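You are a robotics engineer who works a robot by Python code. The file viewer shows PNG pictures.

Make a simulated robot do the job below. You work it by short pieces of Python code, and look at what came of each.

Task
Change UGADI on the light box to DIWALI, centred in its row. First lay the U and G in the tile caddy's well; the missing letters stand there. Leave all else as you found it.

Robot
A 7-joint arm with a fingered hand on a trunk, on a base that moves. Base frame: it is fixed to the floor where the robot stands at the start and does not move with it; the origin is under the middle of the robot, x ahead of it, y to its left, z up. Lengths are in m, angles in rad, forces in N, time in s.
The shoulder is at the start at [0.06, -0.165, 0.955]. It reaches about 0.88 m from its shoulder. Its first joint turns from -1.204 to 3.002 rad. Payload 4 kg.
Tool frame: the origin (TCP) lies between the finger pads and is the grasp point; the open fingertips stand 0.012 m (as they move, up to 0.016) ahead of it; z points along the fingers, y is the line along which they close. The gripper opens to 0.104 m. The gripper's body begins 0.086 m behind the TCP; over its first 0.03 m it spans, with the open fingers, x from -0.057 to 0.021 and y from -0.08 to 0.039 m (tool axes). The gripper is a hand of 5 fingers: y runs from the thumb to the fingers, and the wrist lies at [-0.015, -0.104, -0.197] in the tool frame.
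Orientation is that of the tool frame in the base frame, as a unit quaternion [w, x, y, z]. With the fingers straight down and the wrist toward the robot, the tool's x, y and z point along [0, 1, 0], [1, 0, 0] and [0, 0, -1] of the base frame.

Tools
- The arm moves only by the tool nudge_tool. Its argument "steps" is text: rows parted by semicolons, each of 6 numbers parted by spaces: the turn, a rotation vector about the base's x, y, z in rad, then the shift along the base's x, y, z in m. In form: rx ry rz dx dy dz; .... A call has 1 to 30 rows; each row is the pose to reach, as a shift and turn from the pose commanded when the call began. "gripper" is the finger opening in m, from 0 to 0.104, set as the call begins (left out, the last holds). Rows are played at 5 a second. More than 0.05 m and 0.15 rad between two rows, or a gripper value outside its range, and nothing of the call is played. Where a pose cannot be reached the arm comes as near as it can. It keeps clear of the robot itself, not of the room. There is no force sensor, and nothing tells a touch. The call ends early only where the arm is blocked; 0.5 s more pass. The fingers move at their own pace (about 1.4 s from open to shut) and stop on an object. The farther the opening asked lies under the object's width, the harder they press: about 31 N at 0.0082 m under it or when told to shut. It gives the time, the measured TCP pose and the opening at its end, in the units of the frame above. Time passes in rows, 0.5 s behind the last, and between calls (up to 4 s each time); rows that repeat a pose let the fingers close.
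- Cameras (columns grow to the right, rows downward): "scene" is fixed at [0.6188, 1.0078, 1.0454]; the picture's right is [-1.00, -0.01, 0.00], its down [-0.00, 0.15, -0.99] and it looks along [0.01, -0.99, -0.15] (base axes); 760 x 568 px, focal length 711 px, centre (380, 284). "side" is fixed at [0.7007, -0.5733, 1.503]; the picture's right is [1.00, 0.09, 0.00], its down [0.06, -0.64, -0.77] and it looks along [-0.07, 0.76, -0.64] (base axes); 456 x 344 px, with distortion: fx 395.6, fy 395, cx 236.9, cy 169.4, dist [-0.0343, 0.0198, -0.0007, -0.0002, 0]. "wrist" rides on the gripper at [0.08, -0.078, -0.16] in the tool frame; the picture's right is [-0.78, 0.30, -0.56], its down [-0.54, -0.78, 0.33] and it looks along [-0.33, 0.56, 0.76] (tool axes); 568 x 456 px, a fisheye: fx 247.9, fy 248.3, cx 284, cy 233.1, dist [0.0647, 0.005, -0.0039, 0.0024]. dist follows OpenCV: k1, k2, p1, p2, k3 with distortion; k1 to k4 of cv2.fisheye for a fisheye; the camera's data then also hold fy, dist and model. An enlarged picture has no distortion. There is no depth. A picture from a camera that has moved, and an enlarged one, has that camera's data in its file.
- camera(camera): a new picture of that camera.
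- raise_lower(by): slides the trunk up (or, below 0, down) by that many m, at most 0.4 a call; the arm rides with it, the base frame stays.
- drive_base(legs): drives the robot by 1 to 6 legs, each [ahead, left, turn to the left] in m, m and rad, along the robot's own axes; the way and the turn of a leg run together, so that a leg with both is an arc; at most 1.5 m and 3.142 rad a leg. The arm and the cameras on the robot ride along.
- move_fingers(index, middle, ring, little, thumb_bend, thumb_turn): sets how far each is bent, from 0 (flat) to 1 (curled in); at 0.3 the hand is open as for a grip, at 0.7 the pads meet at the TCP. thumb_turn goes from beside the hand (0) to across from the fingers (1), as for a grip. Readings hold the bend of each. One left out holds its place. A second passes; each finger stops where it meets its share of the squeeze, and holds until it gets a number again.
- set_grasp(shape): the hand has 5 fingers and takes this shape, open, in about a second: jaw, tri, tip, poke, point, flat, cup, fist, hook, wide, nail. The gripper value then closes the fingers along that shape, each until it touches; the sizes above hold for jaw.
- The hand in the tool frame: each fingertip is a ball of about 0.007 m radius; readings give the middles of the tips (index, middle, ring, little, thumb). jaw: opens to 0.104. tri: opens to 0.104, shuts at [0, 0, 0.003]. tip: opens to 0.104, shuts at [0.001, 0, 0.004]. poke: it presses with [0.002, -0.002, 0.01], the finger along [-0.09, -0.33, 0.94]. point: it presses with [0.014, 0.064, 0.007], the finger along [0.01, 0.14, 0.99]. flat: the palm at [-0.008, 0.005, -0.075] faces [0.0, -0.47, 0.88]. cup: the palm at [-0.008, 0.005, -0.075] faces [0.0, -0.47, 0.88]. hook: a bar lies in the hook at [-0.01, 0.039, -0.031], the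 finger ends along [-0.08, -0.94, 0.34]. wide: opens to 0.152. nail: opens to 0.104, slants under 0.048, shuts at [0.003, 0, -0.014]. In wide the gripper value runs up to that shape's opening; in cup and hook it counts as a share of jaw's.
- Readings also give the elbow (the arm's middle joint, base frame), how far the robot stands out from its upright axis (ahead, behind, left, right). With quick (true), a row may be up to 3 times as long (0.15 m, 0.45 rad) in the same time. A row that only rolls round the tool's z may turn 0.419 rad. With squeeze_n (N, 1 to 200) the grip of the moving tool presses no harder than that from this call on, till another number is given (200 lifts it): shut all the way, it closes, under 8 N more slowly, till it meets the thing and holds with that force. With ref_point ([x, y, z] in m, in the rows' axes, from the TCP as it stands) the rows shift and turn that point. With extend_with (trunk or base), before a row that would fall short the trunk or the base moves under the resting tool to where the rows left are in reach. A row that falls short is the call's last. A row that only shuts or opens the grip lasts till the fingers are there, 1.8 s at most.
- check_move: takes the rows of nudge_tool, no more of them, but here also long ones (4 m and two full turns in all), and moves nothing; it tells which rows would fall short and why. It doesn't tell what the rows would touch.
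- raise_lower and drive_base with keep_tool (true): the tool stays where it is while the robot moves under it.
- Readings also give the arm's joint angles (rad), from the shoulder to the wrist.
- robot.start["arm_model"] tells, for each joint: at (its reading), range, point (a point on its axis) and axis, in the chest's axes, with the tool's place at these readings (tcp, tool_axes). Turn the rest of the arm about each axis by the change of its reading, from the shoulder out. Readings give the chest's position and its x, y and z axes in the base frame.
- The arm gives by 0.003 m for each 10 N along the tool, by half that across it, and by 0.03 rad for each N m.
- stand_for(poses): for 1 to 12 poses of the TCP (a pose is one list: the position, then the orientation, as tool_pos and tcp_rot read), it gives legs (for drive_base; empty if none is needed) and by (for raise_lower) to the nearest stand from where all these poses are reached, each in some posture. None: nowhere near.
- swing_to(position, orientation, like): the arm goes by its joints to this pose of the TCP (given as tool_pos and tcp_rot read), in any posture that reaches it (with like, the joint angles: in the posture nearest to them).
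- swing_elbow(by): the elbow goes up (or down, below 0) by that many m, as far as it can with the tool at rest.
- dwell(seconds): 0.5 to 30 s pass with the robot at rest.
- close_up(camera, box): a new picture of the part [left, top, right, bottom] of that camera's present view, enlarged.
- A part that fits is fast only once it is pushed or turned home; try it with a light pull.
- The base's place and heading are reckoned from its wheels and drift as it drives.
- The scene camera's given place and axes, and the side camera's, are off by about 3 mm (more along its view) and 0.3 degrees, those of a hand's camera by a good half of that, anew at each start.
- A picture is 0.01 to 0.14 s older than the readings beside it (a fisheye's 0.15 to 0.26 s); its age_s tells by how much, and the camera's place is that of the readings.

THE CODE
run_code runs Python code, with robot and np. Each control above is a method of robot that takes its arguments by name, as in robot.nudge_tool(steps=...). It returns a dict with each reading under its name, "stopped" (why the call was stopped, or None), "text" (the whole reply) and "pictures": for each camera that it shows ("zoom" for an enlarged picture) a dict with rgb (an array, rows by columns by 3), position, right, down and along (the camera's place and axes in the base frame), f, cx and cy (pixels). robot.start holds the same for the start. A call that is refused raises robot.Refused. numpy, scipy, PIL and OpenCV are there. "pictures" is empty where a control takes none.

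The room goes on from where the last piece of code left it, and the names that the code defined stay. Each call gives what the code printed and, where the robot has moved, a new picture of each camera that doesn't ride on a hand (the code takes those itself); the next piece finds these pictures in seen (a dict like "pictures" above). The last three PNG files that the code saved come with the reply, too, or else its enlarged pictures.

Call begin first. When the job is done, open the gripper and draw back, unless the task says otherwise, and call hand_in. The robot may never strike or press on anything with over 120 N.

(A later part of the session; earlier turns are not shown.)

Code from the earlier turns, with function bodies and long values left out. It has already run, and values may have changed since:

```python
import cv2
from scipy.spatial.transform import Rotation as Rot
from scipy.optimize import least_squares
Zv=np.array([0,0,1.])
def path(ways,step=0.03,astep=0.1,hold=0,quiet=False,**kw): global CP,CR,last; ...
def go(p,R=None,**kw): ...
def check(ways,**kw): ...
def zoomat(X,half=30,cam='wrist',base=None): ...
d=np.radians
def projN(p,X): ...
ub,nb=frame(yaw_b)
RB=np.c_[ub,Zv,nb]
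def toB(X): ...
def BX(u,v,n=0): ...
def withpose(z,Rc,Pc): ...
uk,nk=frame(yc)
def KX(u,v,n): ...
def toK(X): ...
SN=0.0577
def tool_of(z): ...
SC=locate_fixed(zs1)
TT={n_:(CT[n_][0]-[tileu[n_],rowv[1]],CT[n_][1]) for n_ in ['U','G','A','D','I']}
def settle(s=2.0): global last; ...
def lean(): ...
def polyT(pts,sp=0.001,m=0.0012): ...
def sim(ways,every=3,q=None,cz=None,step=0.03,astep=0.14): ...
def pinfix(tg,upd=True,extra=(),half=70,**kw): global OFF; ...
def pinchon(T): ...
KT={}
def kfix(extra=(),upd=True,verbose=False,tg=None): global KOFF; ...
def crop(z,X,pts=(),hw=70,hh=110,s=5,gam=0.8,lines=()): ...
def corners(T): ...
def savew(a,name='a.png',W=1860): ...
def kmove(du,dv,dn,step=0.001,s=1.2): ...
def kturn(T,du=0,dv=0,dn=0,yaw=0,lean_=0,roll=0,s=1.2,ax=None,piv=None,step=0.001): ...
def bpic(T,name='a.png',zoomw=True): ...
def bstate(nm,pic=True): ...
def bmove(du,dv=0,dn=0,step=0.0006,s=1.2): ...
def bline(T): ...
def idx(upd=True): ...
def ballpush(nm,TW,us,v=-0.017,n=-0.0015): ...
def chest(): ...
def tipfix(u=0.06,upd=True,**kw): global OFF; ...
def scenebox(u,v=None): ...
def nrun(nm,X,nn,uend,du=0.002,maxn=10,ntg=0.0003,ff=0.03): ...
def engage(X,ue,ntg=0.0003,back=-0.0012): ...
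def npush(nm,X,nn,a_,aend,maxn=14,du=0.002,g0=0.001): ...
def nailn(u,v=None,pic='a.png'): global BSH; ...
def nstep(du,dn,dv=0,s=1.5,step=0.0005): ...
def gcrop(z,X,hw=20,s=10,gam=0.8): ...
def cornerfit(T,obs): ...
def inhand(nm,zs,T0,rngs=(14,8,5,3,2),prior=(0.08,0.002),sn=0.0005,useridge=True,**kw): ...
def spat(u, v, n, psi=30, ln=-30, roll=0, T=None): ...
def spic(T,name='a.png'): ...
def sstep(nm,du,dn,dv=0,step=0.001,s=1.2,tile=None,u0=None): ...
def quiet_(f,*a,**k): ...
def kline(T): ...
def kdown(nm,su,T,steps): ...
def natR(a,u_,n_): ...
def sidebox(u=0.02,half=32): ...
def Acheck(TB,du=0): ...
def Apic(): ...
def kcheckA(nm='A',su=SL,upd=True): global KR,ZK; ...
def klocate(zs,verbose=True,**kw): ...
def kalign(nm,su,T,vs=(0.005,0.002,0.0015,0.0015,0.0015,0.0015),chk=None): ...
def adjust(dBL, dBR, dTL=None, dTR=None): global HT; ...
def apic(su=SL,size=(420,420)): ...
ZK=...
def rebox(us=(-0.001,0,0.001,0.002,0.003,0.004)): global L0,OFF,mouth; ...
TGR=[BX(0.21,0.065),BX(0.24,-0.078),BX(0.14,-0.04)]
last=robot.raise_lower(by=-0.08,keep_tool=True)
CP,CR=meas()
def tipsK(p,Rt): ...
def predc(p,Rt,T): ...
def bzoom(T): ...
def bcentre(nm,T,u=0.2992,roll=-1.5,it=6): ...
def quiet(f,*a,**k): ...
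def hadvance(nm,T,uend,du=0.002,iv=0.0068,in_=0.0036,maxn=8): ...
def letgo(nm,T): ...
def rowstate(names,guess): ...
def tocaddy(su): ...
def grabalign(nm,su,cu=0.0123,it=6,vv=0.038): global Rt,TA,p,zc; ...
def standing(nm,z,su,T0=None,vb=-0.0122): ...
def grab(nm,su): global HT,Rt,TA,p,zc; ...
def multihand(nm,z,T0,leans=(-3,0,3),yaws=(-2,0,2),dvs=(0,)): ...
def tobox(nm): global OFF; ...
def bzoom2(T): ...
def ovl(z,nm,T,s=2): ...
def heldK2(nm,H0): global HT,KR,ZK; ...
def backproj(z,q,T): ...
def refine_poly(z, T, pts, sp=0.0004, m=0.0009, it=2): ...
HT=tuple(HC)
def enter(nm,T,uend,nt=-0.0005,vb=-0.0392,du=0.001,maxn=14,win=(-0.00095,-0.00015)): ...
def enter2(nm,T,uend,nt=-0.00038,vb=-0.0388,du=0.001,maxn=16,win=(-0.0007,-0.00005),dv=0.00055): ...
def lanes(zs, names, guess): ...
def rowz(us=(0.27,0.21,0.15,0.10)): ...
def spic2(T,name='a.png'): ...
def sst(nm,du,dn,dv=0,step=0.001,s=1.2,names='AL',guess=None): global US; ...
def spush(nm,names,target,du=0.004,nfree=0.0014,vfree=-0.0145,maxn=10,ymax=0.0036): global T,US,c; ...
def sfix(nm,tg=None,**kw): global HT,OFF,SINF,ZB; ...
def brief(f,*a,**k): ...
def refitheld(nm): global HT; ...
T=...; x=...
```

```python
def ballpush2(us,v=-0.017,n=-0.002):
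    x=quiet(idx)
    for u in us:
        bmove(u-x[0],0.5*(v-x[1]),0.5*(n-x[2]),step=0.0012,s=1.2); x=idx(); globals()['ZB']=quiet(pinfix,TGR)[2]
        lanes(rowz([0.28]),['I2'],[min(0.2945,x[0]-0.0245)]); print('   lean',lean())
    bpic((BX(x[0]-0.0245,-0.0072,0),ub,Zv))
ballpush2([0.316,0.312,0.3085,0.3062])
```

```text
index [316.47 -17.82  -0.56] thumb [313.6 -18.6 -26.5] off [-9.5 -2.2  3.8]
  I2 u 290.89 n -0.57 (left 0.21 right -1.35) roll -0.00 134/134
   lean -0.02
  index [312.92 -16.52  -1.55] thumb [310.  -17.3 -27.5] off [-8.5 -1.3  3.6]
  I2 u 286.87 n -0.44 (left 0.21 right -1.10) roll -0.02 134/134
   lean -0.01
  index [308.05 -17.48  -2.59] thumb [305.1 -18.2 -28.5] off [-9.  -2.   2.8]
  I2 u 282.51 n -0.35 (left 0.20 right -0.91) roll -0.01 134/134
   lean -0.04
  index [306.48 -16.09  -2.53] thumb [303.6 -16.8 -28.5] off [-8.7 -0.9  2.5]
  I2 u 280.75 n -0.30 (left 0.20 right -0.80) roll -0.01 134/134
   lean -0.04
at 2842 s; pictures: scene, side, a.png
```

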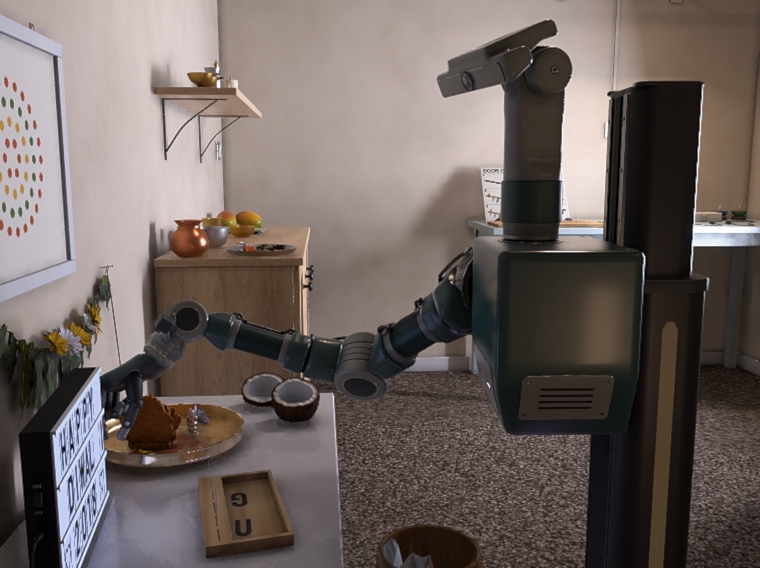

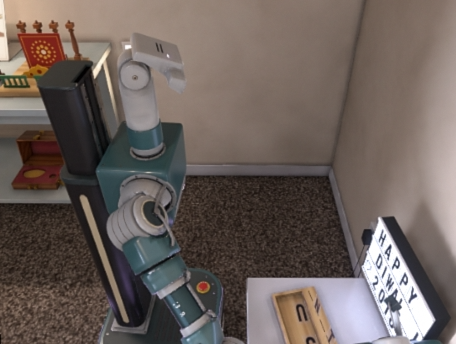

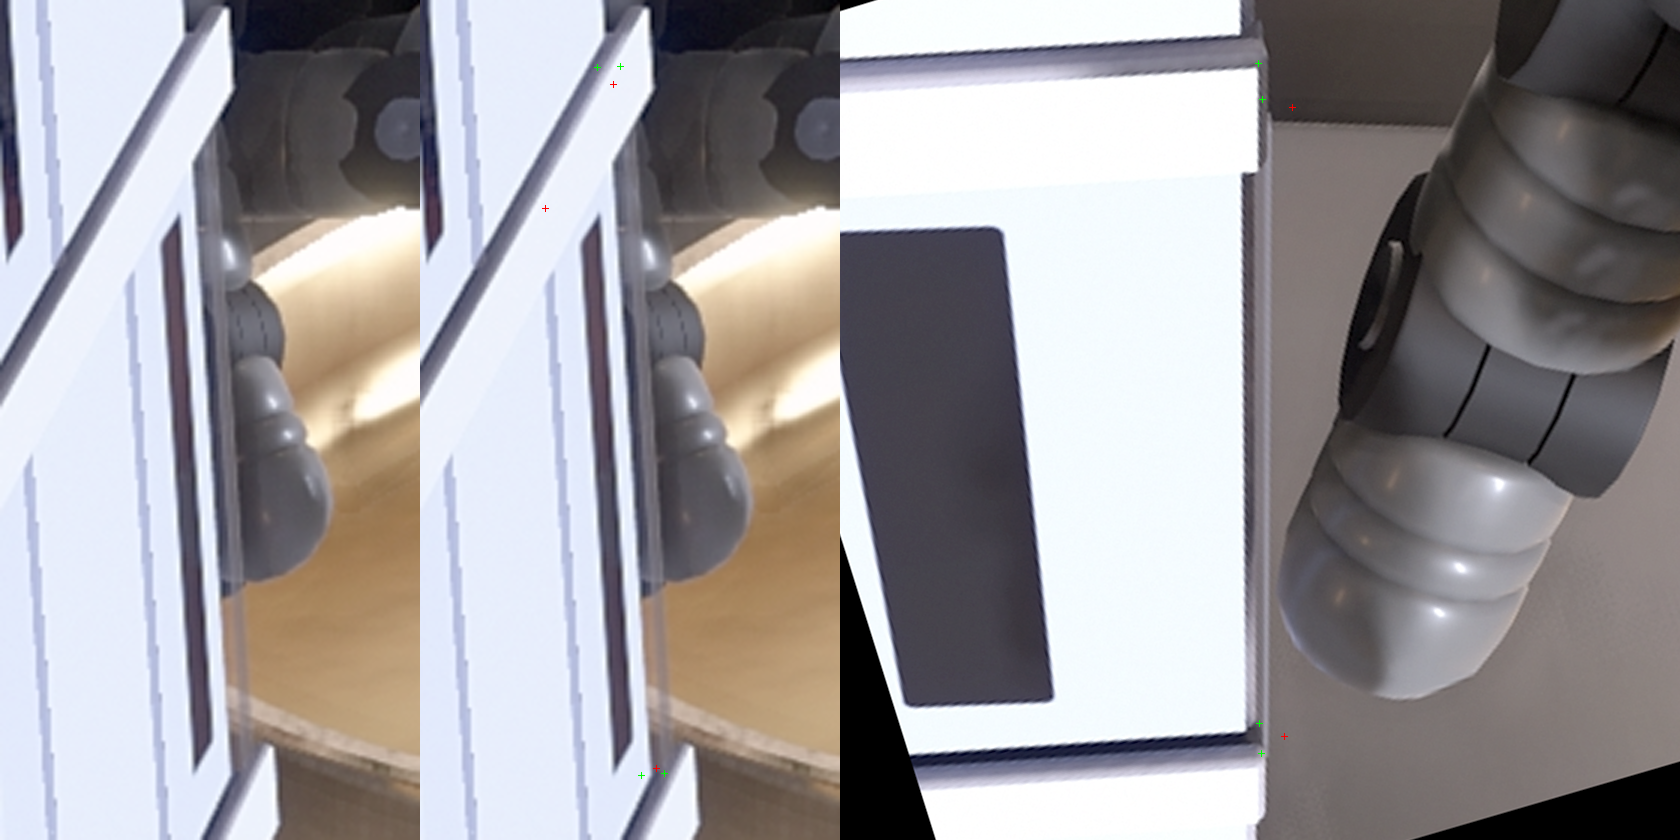

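```python
ST=0.04485; KOFF=np.array([1.0,8.0,0.0])*1e-3
tocaddy(ST-0.005)
TGK=[(KX(-0.02,0,SN-0.01),50),(KX(0,0,-0.005),70),(KX(-0.08,0,-0.01),60),(KX(0.07,0,-0.02),60)]
p,Rt,zc=kfix(tg=TGK,extra=[(KX(ST,0.025,SN),36)],verbose=True); tipsK(p,Rt)
zT=zc[0]; g=cv2.resize((255*(np.asarray(zT['rgb'])/255.)**0.7).astype(np.uint8),None,fx=2,fy=2,interpolation=cv2.INTER_CUBIC)
s=withpose(zoomat(KX(ST,0.04,SN),half=64,cam='scene'),*SC)
savew(np.hstack([g,crop(s,KX(ST,0.03,SN),hw=70,hh=142,s=4)])); print(KT.keys(), KT['T'][0].min(0),KT['T'][0].max(0))
```

```text
every row is in reach
fingertips at the last pose, as now be
at [ 0.8943 -0.0882  0.6016] err mm [-1.2  2.2 -0.2] rot [-0.005  0.006 -0.004] gap 0.0143 q [0.19, 0.902, -0.138, 1.991, 1.077, -1.117, 0.414] chest z 0.8879
kfit 280 316 0.22 coarse [ 0.9 -1.3  0. ] x [ 0.58  0.4   2.69  0.17  0.24 -0.2 ] sd [1.09 1.45 0.3  0.02 0.04 0.08]
tool K [54.04 76.02 56.85] rot [-4.7  6.  -1.4] n 280 316 0.22 KOFF [-0.1  9.3  1. ]
  index [54.8 73.5 72.3] thumb [50.2 72.6 41.4] gap 0.0143
dict_keys(['N', 'T', 'I', 'W']) -0.07176151038010921 0.8950011618387101
at 2851 s; pictures: scene, side, a.png
```

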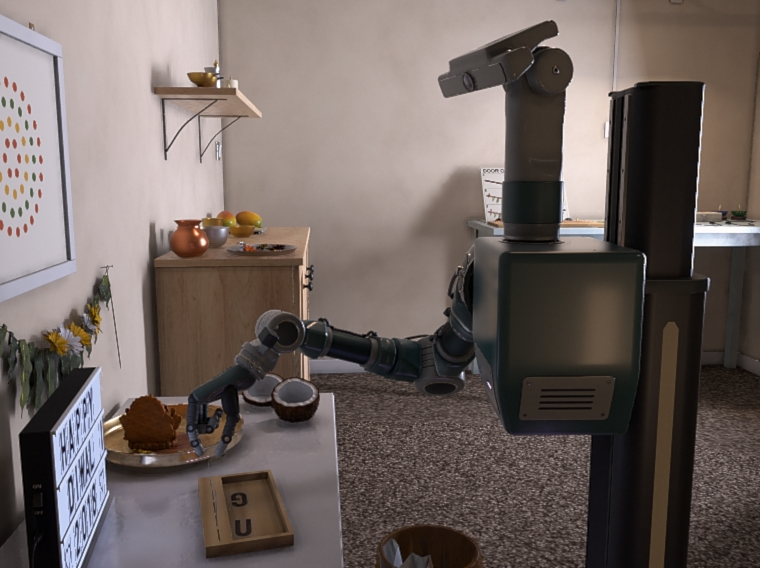

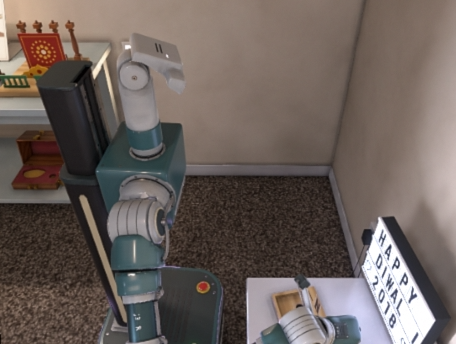

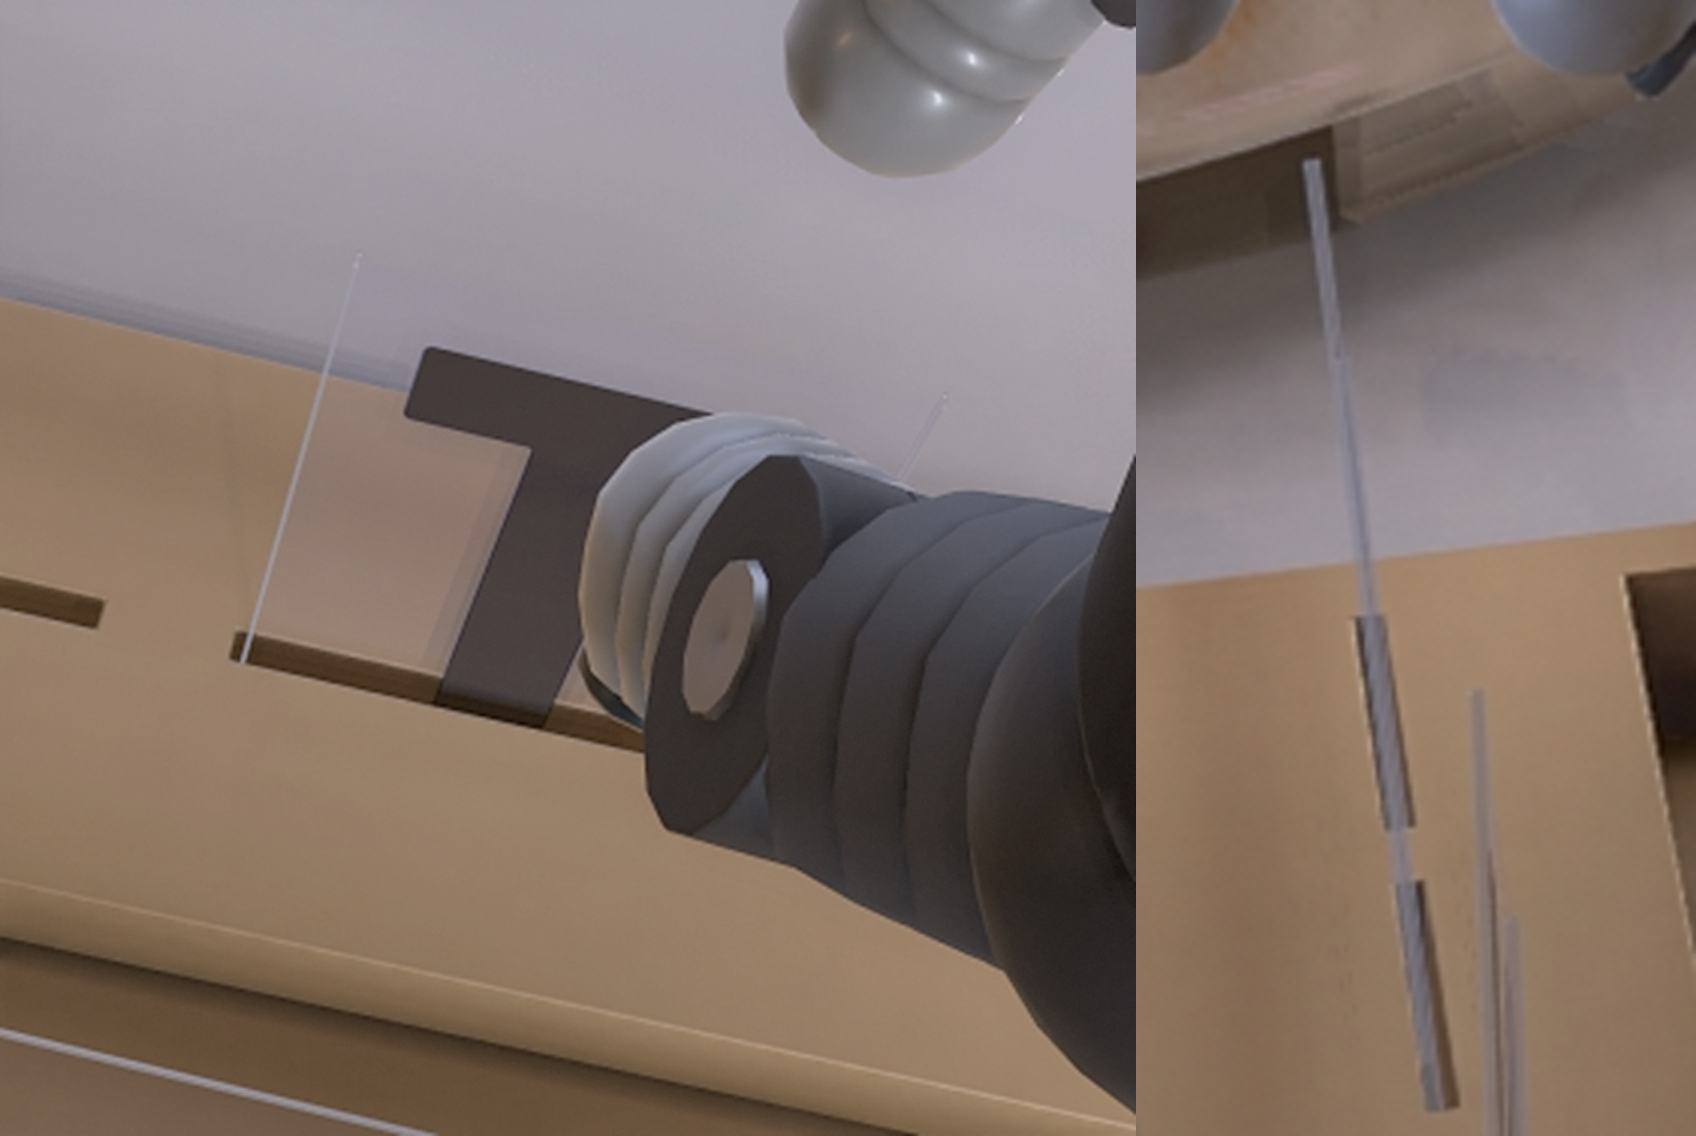

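```python
def stT(x):
    V_=Rot.from_rotvec(-d(x[1])*uk).as_matrix()@Zv; return KX(ST+x[0],-0.0065,SN)+0.0273*V_,uk.copy(),V_
r=least_squares(lambda x:(projN(zT,np.array(corners(stT(x)))[[1,3]])-np.array([[358,260],[944,399]])/2).ravel(),[0,4],x_scale=[1e-3,1]); print(r.x,r.fun.round(1)); TA=stT(r.x)
print((backproj(zT,np.array([[426,345],[402,416],[531,447],[440,697],[577,655],[700,411]])/2,TA)*1e3).round(2))
```

```text
[0.     4.3404] [ 0.5 -0.6 -0.5  0.6]
[[-11.94  25.07]
 [-11.98  15.81]
 [ -4.09  15.76]
 [ -3.63 -22.64]
 [  3.77 -11.26]
 [  4.38  25.03]]
at 2851 s; pictures: none, as the robot has not moved
```

```python
TPOLY=[(-0.00395,-0.0252),(-0.00395,0.0158),(-0.012,0.0158),(-0.012,0.0251),(0.012,0.0251),(0.012,0.0158),(0.00395,0.0158),(0.00395,-0.0252)]
TT['T']=polyT(TPOLY,sp=0.0007,m=0.0009)
x=toK(p); kmove(ST+0.0115-x[0],0.040-x[1],0.0575-x[2],step=0.003)
go(CP,CR,gripper=0.010,quiet=True); settle(0.8)
ok=grabalign('T',ST,cu=0.009,it=4); print(ok); savew(ovl(zc[0],'T',TA))
```

```text
T c [44.85 20.72 59.72] roll 0.00 yaw -0.00 lean 4.25 score 6037
  predicted contacts [[10.0, 15.7, 0.8], [9.6, 14.8, -11.7]]
  tool [57.07 39.39 57.03]
T c [45.25 20.72 59.72] roll 0.00 yaw 0.00 lean 4.25 score 5690
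  predicted contacts [[9.8, 15.2, 1.5], [9.4, 14.2, -11.1]]
  tool [57.25 38.82 57.62]
T c [45.45 20.72 59.72] roll 0.00 yaw 0.00 lean 4.25 score 5668
  predicted contacts [[9.5, 15.1, 1.5], [9.1, 14.2, -11.1]]
  tool [57.16 38.8  57.6 ]
True
at 2860 s; pictures: scene, side, a.png
```

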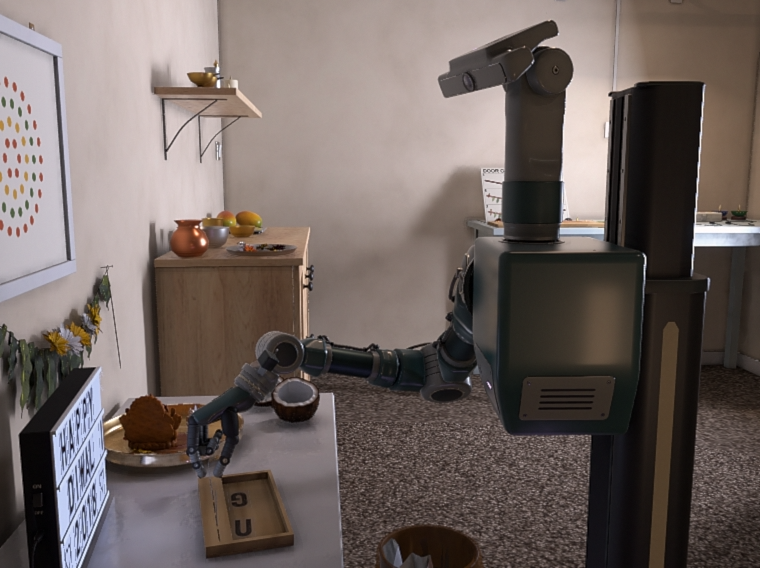

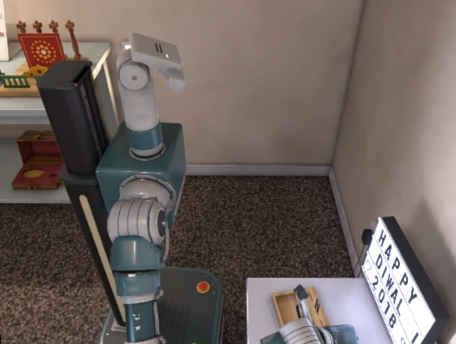

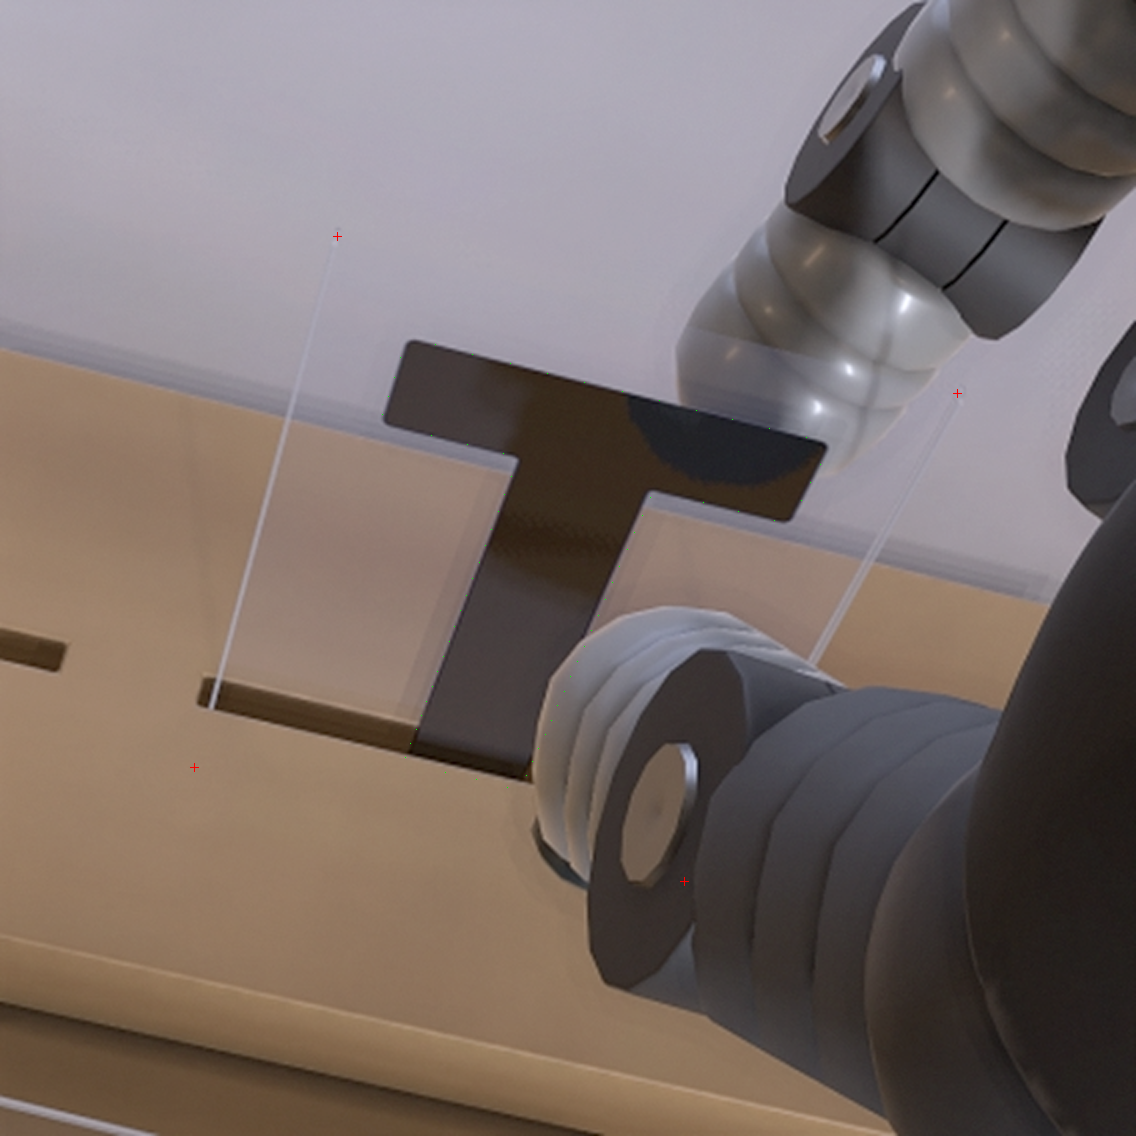

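```python
ln=grab('T',ST); HG=[x.copy() for x in HT]
kmove(0,0.008,-np.clip(ln,-4,4)*0.0003,step=0.002); T=heldK2('T',HG)
kmove(0,0.016,0,step=0.003); T=heldK2('T',HG)
s=withpose(zoomat(KX(ST,0.04,SN),half=64,cam='scene'),*SC); s['cx']-=1.5; s['cy']+=0.75
savew(np.hstack([ovl(ZK[0],'T',T),crop(s,KX(ST,0.041,SN),[corners(T)],hw=70,hh=142,s=4)])); print(projN(s,np.array(corners(T))).round(1))
```

```text
0.0 [0.0017, 0.0057, 0.004] [-0.0004, -0.0067, 0.0029]
tool K [57.19 38.8  57.6 ] rot [-4.1  4.  -1.6] n 234 254 0.19 KOFF [0.3 7.7 1.2]
T c [45.45 20.76 59.13] roll 0.00 yaw -0.00 lean 3.00 score 4462
  contacts on tile [array([ 9.6, 15.5,  3.9]), array([10.1, 14.3, -8.6])]
tool K [55.91 46.11 56.62] rot [-4.8  5.  -1.7] n 234 251 0.22 KOFF [-0.1  8.9  0.5]
  c [44.24 28.62 59.28] roll 0.76 yaw 0.29 lean -0.79 corners [27.68 -4.6  59.65] [61.68 -4.15 59.83] lean -0.79 | hand [ 4.7 -0.2 20.7] 138 144 0.19 14
  contacts on tile [array([ 9.8, 14.6,  3.8]), array([10.2, 14.2, -8.9])]
tool K [56.86 61.04 57.34] rot [-5.1  6.6 -1.6] n 259 304 0.25 KOFF [ 0.8  8.2 -0.6]
  c [44.62 42.95 59.46] roll -0.01 yaw -1.04 lean 1.74 corners [27.6   9.97 58.76] [61.6   9.96 58.15] lean 1.74 | hand [ 5.  -0.8 21.4] 134 157 0.22 10
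  contacts on tile [array([ 9.6, 15.4,  3.6]), array([ 9.8, 14.8, -9.7])]
[[382.3 380.4]
 [365.5 145.6]
 [376.6 327.2]
 [360.3  98.6]]
at 2868 s; pictures: scene, side, a.png
```

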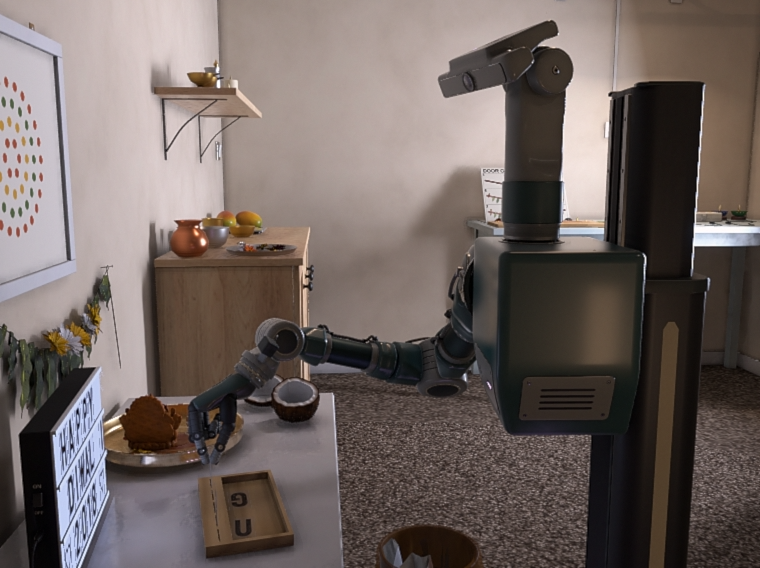

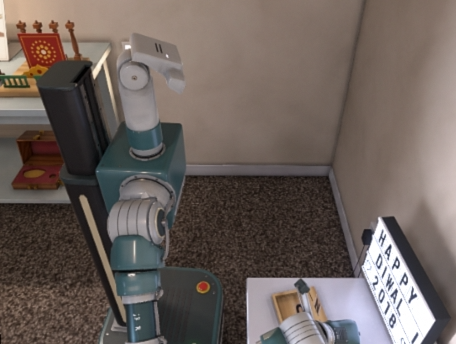

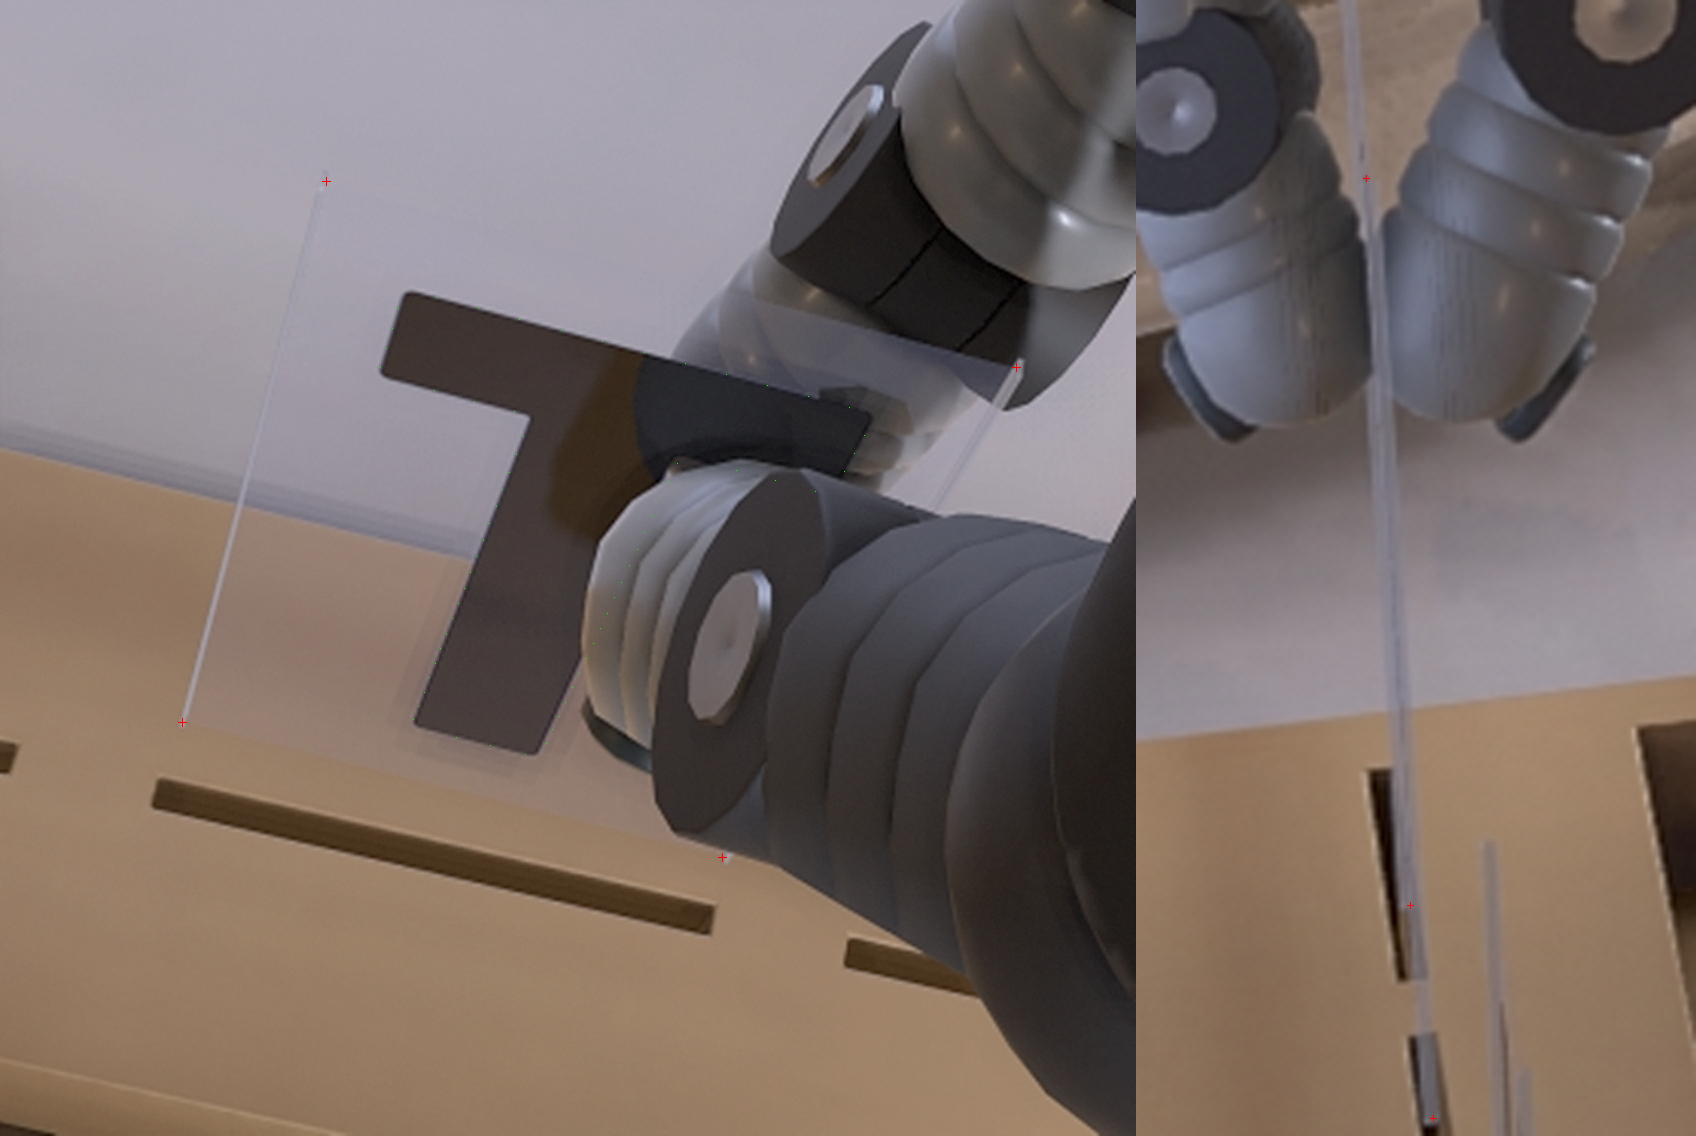

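```python
HTK=[x.copy() for x in HT]; RKT=CR.copy(); PKT=CP.copy()
kmove(0,0.075,0,step=0.008,s=0.5)
OFF=RB@np.array([-10.3,-2.4,2.8])*1e-3
pa,Ra=spat(0.302,0.02,-0.07); ps,Rs=spat(0.303,-0.015,-0.03); ways=[(pa,Ra),(ps,Rs)]; r=sim(ways); print(check(ways)[:40])
path(ways,step=0.008,astep=0.035); settle(1.2)
H0=[x.copy() for x in HT]; T,c=sfix('T'); H0=[x.copy() for x in HT]; T,c=sfix('T'); H0=[x.copy() for x in HT]; print(c,SINF['n'],SINF['of'],SINF['rms'],HT[0]); pinchon(HT)
US=[0.2006,0.2807]
T,c=sst('T',0.303-c[0],-0.004-c[2],-0.015-c[1],step=0.003,names=['L','I2'])
```

```text
0 [ 0.24  0.95 -0.07  2.06  1.04 -1.14  0.54] el [ 0.52 -0.32  0.7 ] wr [ 0.78 -0.19  0.83]
3 [ 0.12  0.81  0.02  2.12  0.56 -0.98  0.76] el [ 0.5  -0.29  0.66] wr [ 0.76 -0.18  0.8 ]
6 [ 0.15  0.59  0.    2.02  0.15 -0.85  0.85] el [ 0.51 -0.23  0.61] wr [ 0.79 -0.16  0.75]
7 [ 0.18  0.55 -0.04  1.93  0.12 -0.8   0.84] el [ 0.52 -0.22  0.61] wr [ 0.81 -0.16  0.74]
every row is in reach
fingertips at the 
at [ 1.0166 -0.1502  0.654 ] err mm [ 1.   1.9 -1.4] rot [ 0.001  0.005 -0.004] gap 0.0 q [0.188, 0.529, -0.024, 1.936, 0.12, -0.81, 0.817] chest z 0.8879
fit n 1359/1524 rms 0.30 [-2.77  4.35 -2.57  1.03  1.74 -0.42] sd [0.07 0.13 0.23 0.01 0.01 0.01]
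fit n 1328/1523 rms 0.31 [-2.63  4.55 -2.56  1.84  1.46 -1.4 ] sd [0.07 0.13 0.23 0.01 0.01 0.01]
[ 0.3053 -0.0166 -0.0288] 141 151 0.3392327547181849 [ 0.0041 -0.0008  0.022 ]
  contacts on tile [array([10.3, 14.9,  3.4]), array([10.1, 15.5, -8.4])]
corner [302.91 -16.08  -4.92] yield [ 0.01 -0.18  0.06] off [-9.9 -4.3  2.5] box -0.44
  L u 200.39 n 0.79 (left 0.79 right 0.79) roll 0.08 229/229
  I2 u 280.95 n 0.17 (left 0.54 right -0.20) roll -0.13 134/134
at 2883 s; pictures: scene, side, a.png
```

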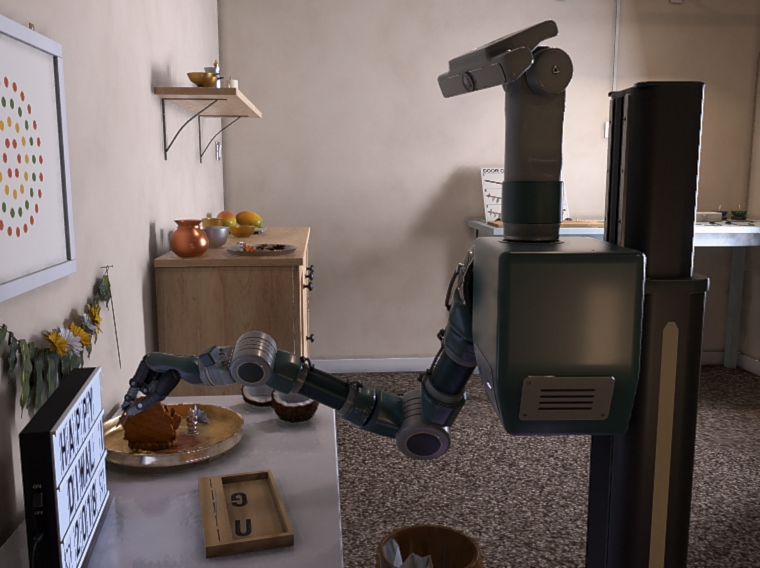

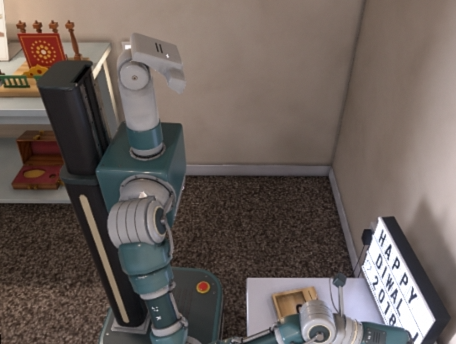

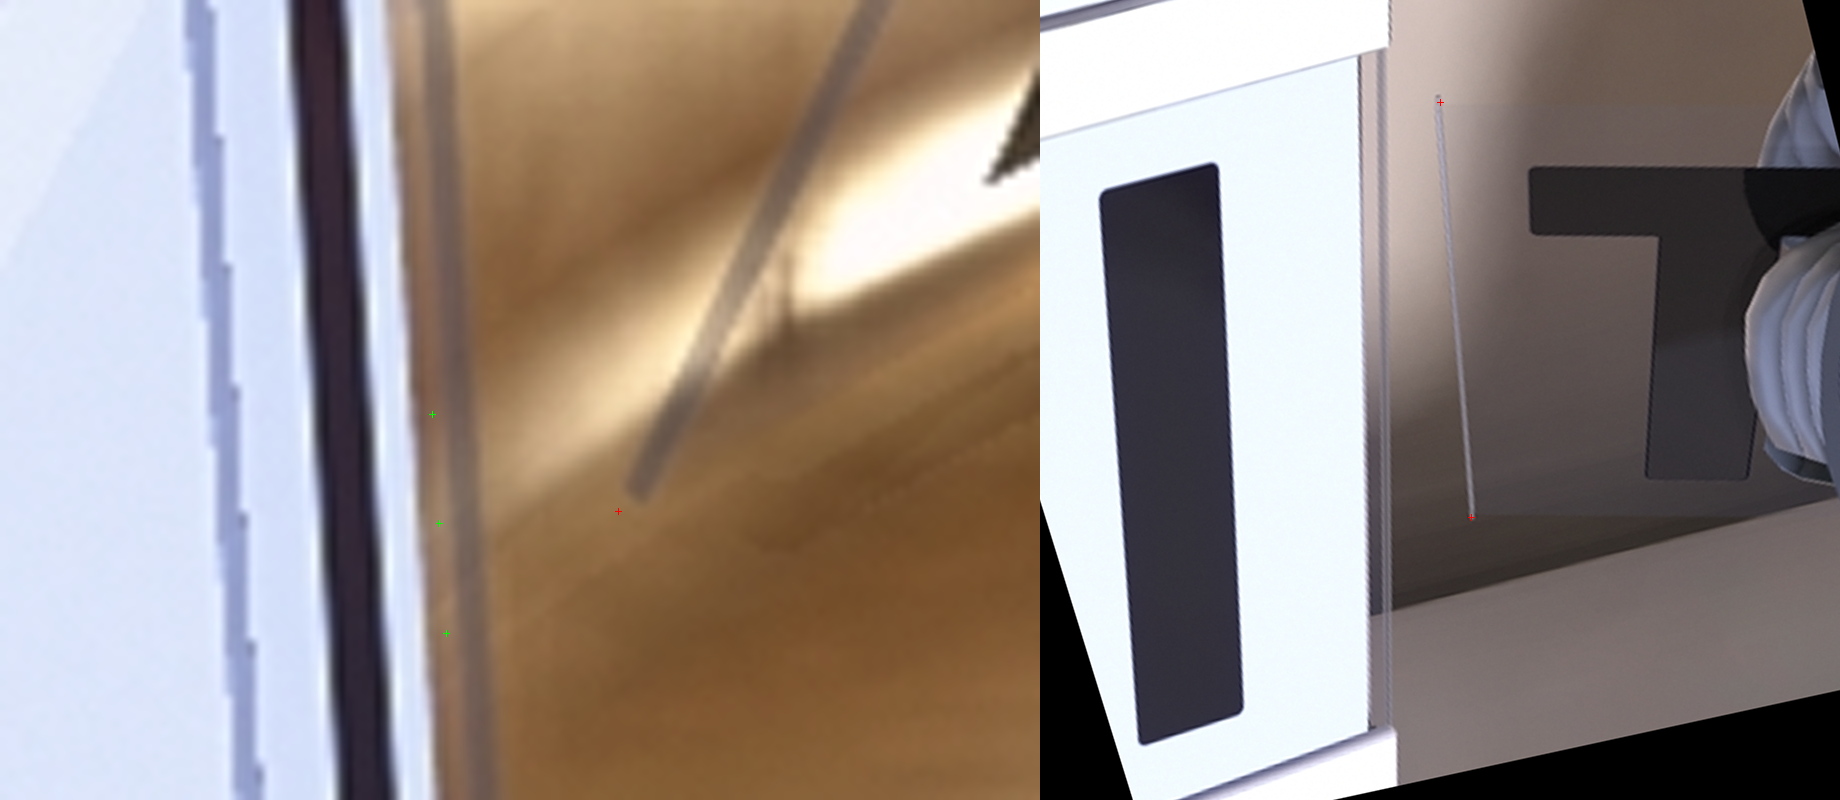

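```python
T,c=sst('T',0.3015-c[0],0.8*(0.0002-c[2]),names='')
for k in range(4):
    if abs(c[2]-0.0002)<0.0004: break
    T,c=sst('T',0.4*(0.3005-c[0]),0.6*(0.0002-c[2]),names='')
for k in range(5):
    T,c=sst('T',-0.0013,np.clip(0.4*(0.0002-c[2]),-0.0004,0.0004),names=['L','I2'])
    p,Rt=tool_of(ZB[0]); dc=(Rt@(corners(HT)[0]-corners(H0)[0]))@RB
    if dc[0]>0.0018 or c[0]<0.2955: break
```

```text
corner [301.27 -15.7   -0.68] yield [-0.11 -0.27 -0.03] off [-10.   -3.8   2.8] box -0.44
corner [301.02 -15.53  -0.02] yield [-0.24 -0.27 -0.18] off [-9.8 -3.6  3.1] box -0.44
corner [299.6  -15.47  -0.24] yield [-0.35 -0.31 -0.3 ] off [-9.9 -3.5  2.9] box -0.44
  L u 200.44 n 0.71 (left 0.72 right 0.70) roll 0.08 229/229
  I2 u 281.00 n 0.10 (left 0.49 right -0.29) roll -0.15 134/134
corner [298.31 -15.28  -0.48] yield [-0.26 -0.45 -0.44] off [-9.9 -3.2  2.6] box -0.43
  L u 200.44 n 0.69 (left 0.70 right 0.67) roll 0.07 229/229
  I2 u 280.85 n 0.13 (left 0.48 right -0.21) roll -0.15 134/134
corner [297.87 -15.35  -0.98] yield [-0.38 -0.44 -0.51] off [-9.  -3.3  1.9] box -0.43
  L u 200.47 n 0.61 (left 0.63 right 0.58) roll 0.08 229/229
  I2 u 280.78 n 0.14 (left 0.39 right -0.11) roll -0.12 134/134
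corner [296.57 -16.19  -0.25] yield [-0.21 -0.53 -0.56] off [-9.1 -4.   2.3] box -0.43
  L u 200.50 n 0.58 (left 0.60 right 0.56) roll 0.07 229/229
  I2 u 279.54 n 0.58 (left 0.42 right 0.75) roll -0.10 134/134
corner [294.93 -14.88  -0.24] yield [-0.5  -0.44 -0.54] off [-9.2 -2.8  2.1] box -0.44
  L u 200.48 n 0.65 (left 0.66 right 0.63) roll 0.08 229/229
  I2 u 279.49 n 0.71 (left 0.56 right 0.87) roll -0.03 134/134
at 2896 s; pictures: scene, side, a.png
```

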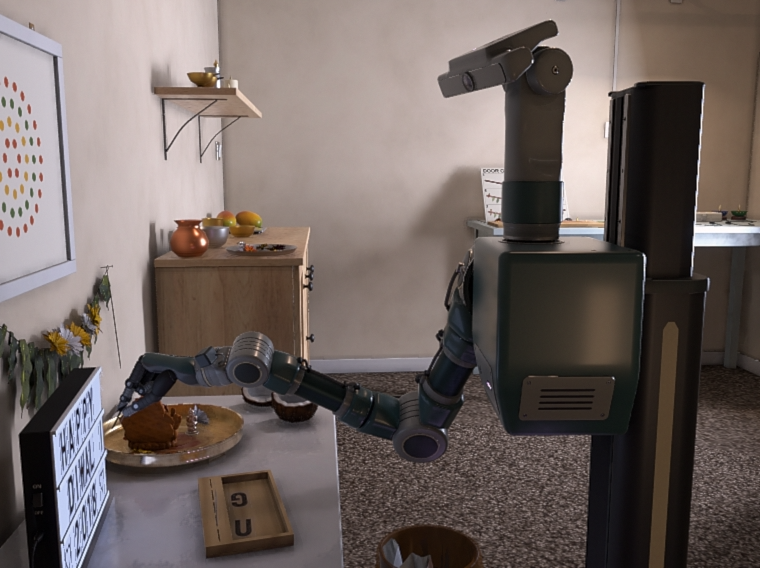

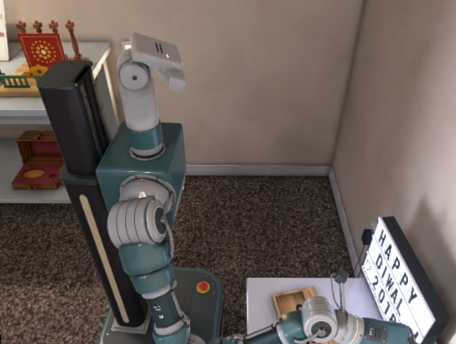

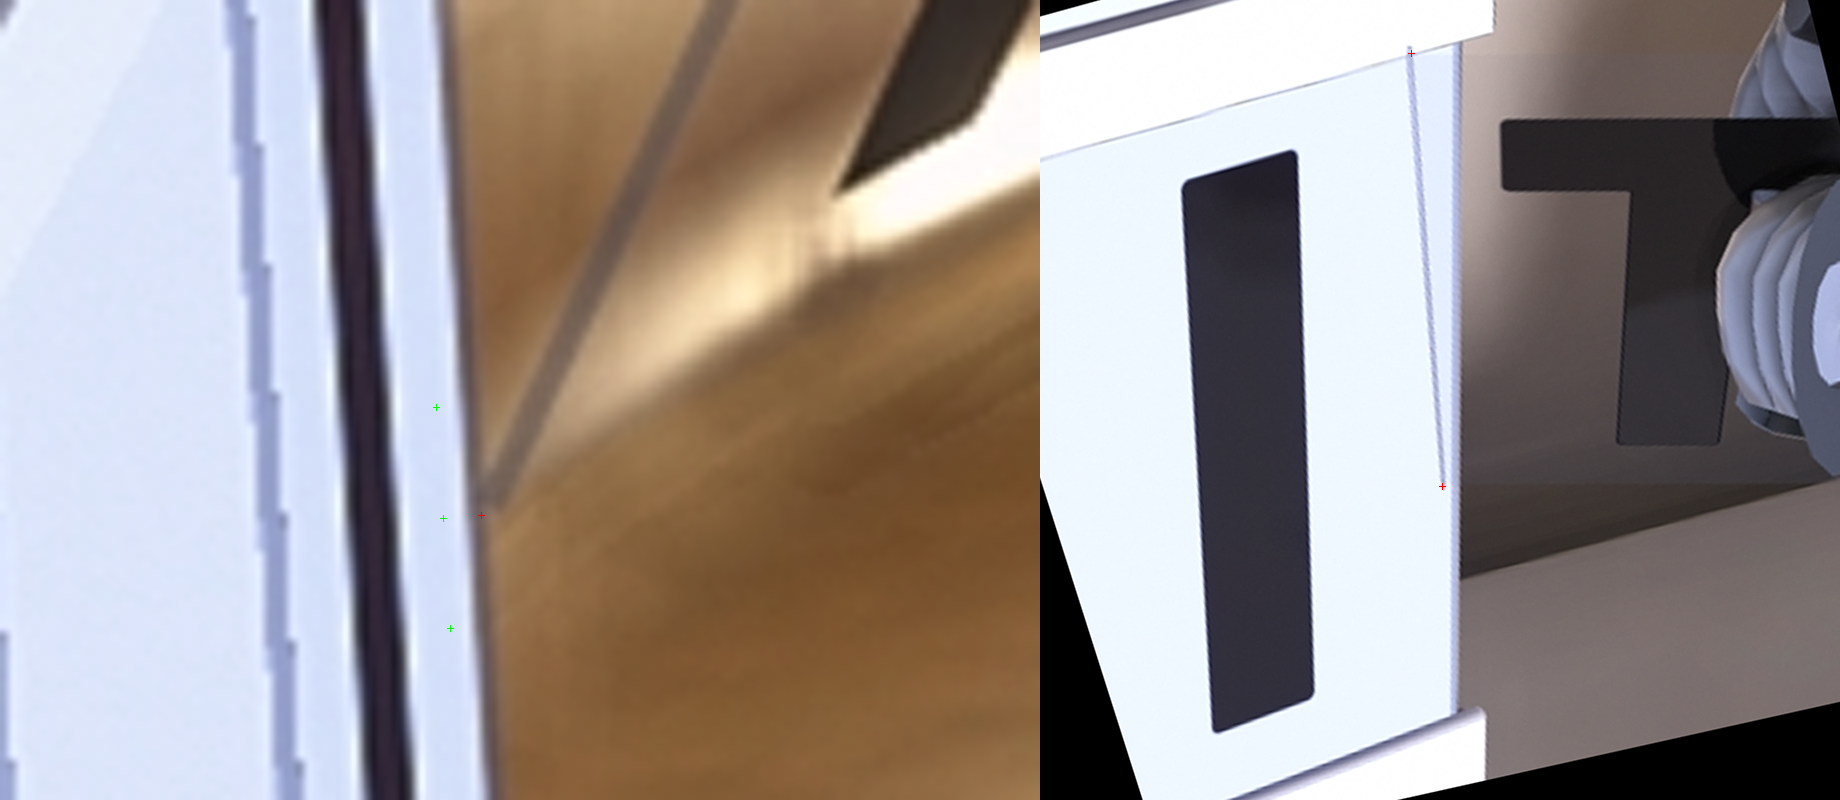

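```python
T,c=sst('T',0,-0.0015,names='')
T,c=sst('T',0.2998-c[0],0,names=''); H0=[x.copy() for x in HT]
NT=0.0007
T,c=sst('T',0.4*(0.2998-c[0]),0.8*(NT-c[2]),names='')
for k in range(4):
    if abs(c[2]-NT)<0.0003: break
    T,c=sst('T',0.4*(0.2995-c[0]),0.6*(NT-c[2]),names='')
for k in range(6):
    T,c=sst('T',-0.0011,np.clip(0.5*(NT+0.0002-c[2]),-0.0004,0.0005),names=['L','I2'])
    p,Rt=tool_of(ZB[0]); dc=(Rt@(corners(HT)[0]-corners(H0)[0]))@RB
    if dc[0]>0.0015 or c[0]<0.2955: break
```

```text
corner [293.35 -15.25  -1.04] yield [-0.57 -0.67 -0.39] off [-10.7  -2.9   2.6] box -0.44
corner [300.04 -15.1   -0.79] yield [-0.73  1.    0.36] off [-10.3  -4.5   2.1] box -0.44
corner [299.69 -14.71   0.79] yield [-0.03  0.05 -0.04] off [-10.5  -4.1   2.6] box -0.44
corner [298.48 -13.88   0.67] yield [-0.04  0.04 -0.03] off [-10.6  -3.3   2.4] box -0.44
  L u 200.44 n 0.68 (left 0.70 right 0.66) roll 0.09 229/229
  I2 u 279.52 n 0.55 (left 0.45 right 0.65) roll -0.11 134/134
corner [296.94 -14.69  -0.26] yield [-0.06  0.04 -0.05] off [-11.1  -4.1   1.3] box -0.43
  L u 200.44 n 0.67 (left 0.69 right 0.65) roll 0.09 229/229
  I2 u 279.52 n 0.58 (left 0.44 right 0.72) roll -0.10 134/134
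corner [295.42 -14.24  -0.11] yield [-0.32 -0.17 -0.09] off [-11.2  -3.4   1. ] box -0.44
  L u 200.43 n 0.69 (left 0.70 right 0.67) roll 0.08 229/229
  I2 u 278.70 n 0.59 (left 0.46 right 0.71) roll -0.11 134/134
at 2909 s; pictures: scene, side, a.png
```

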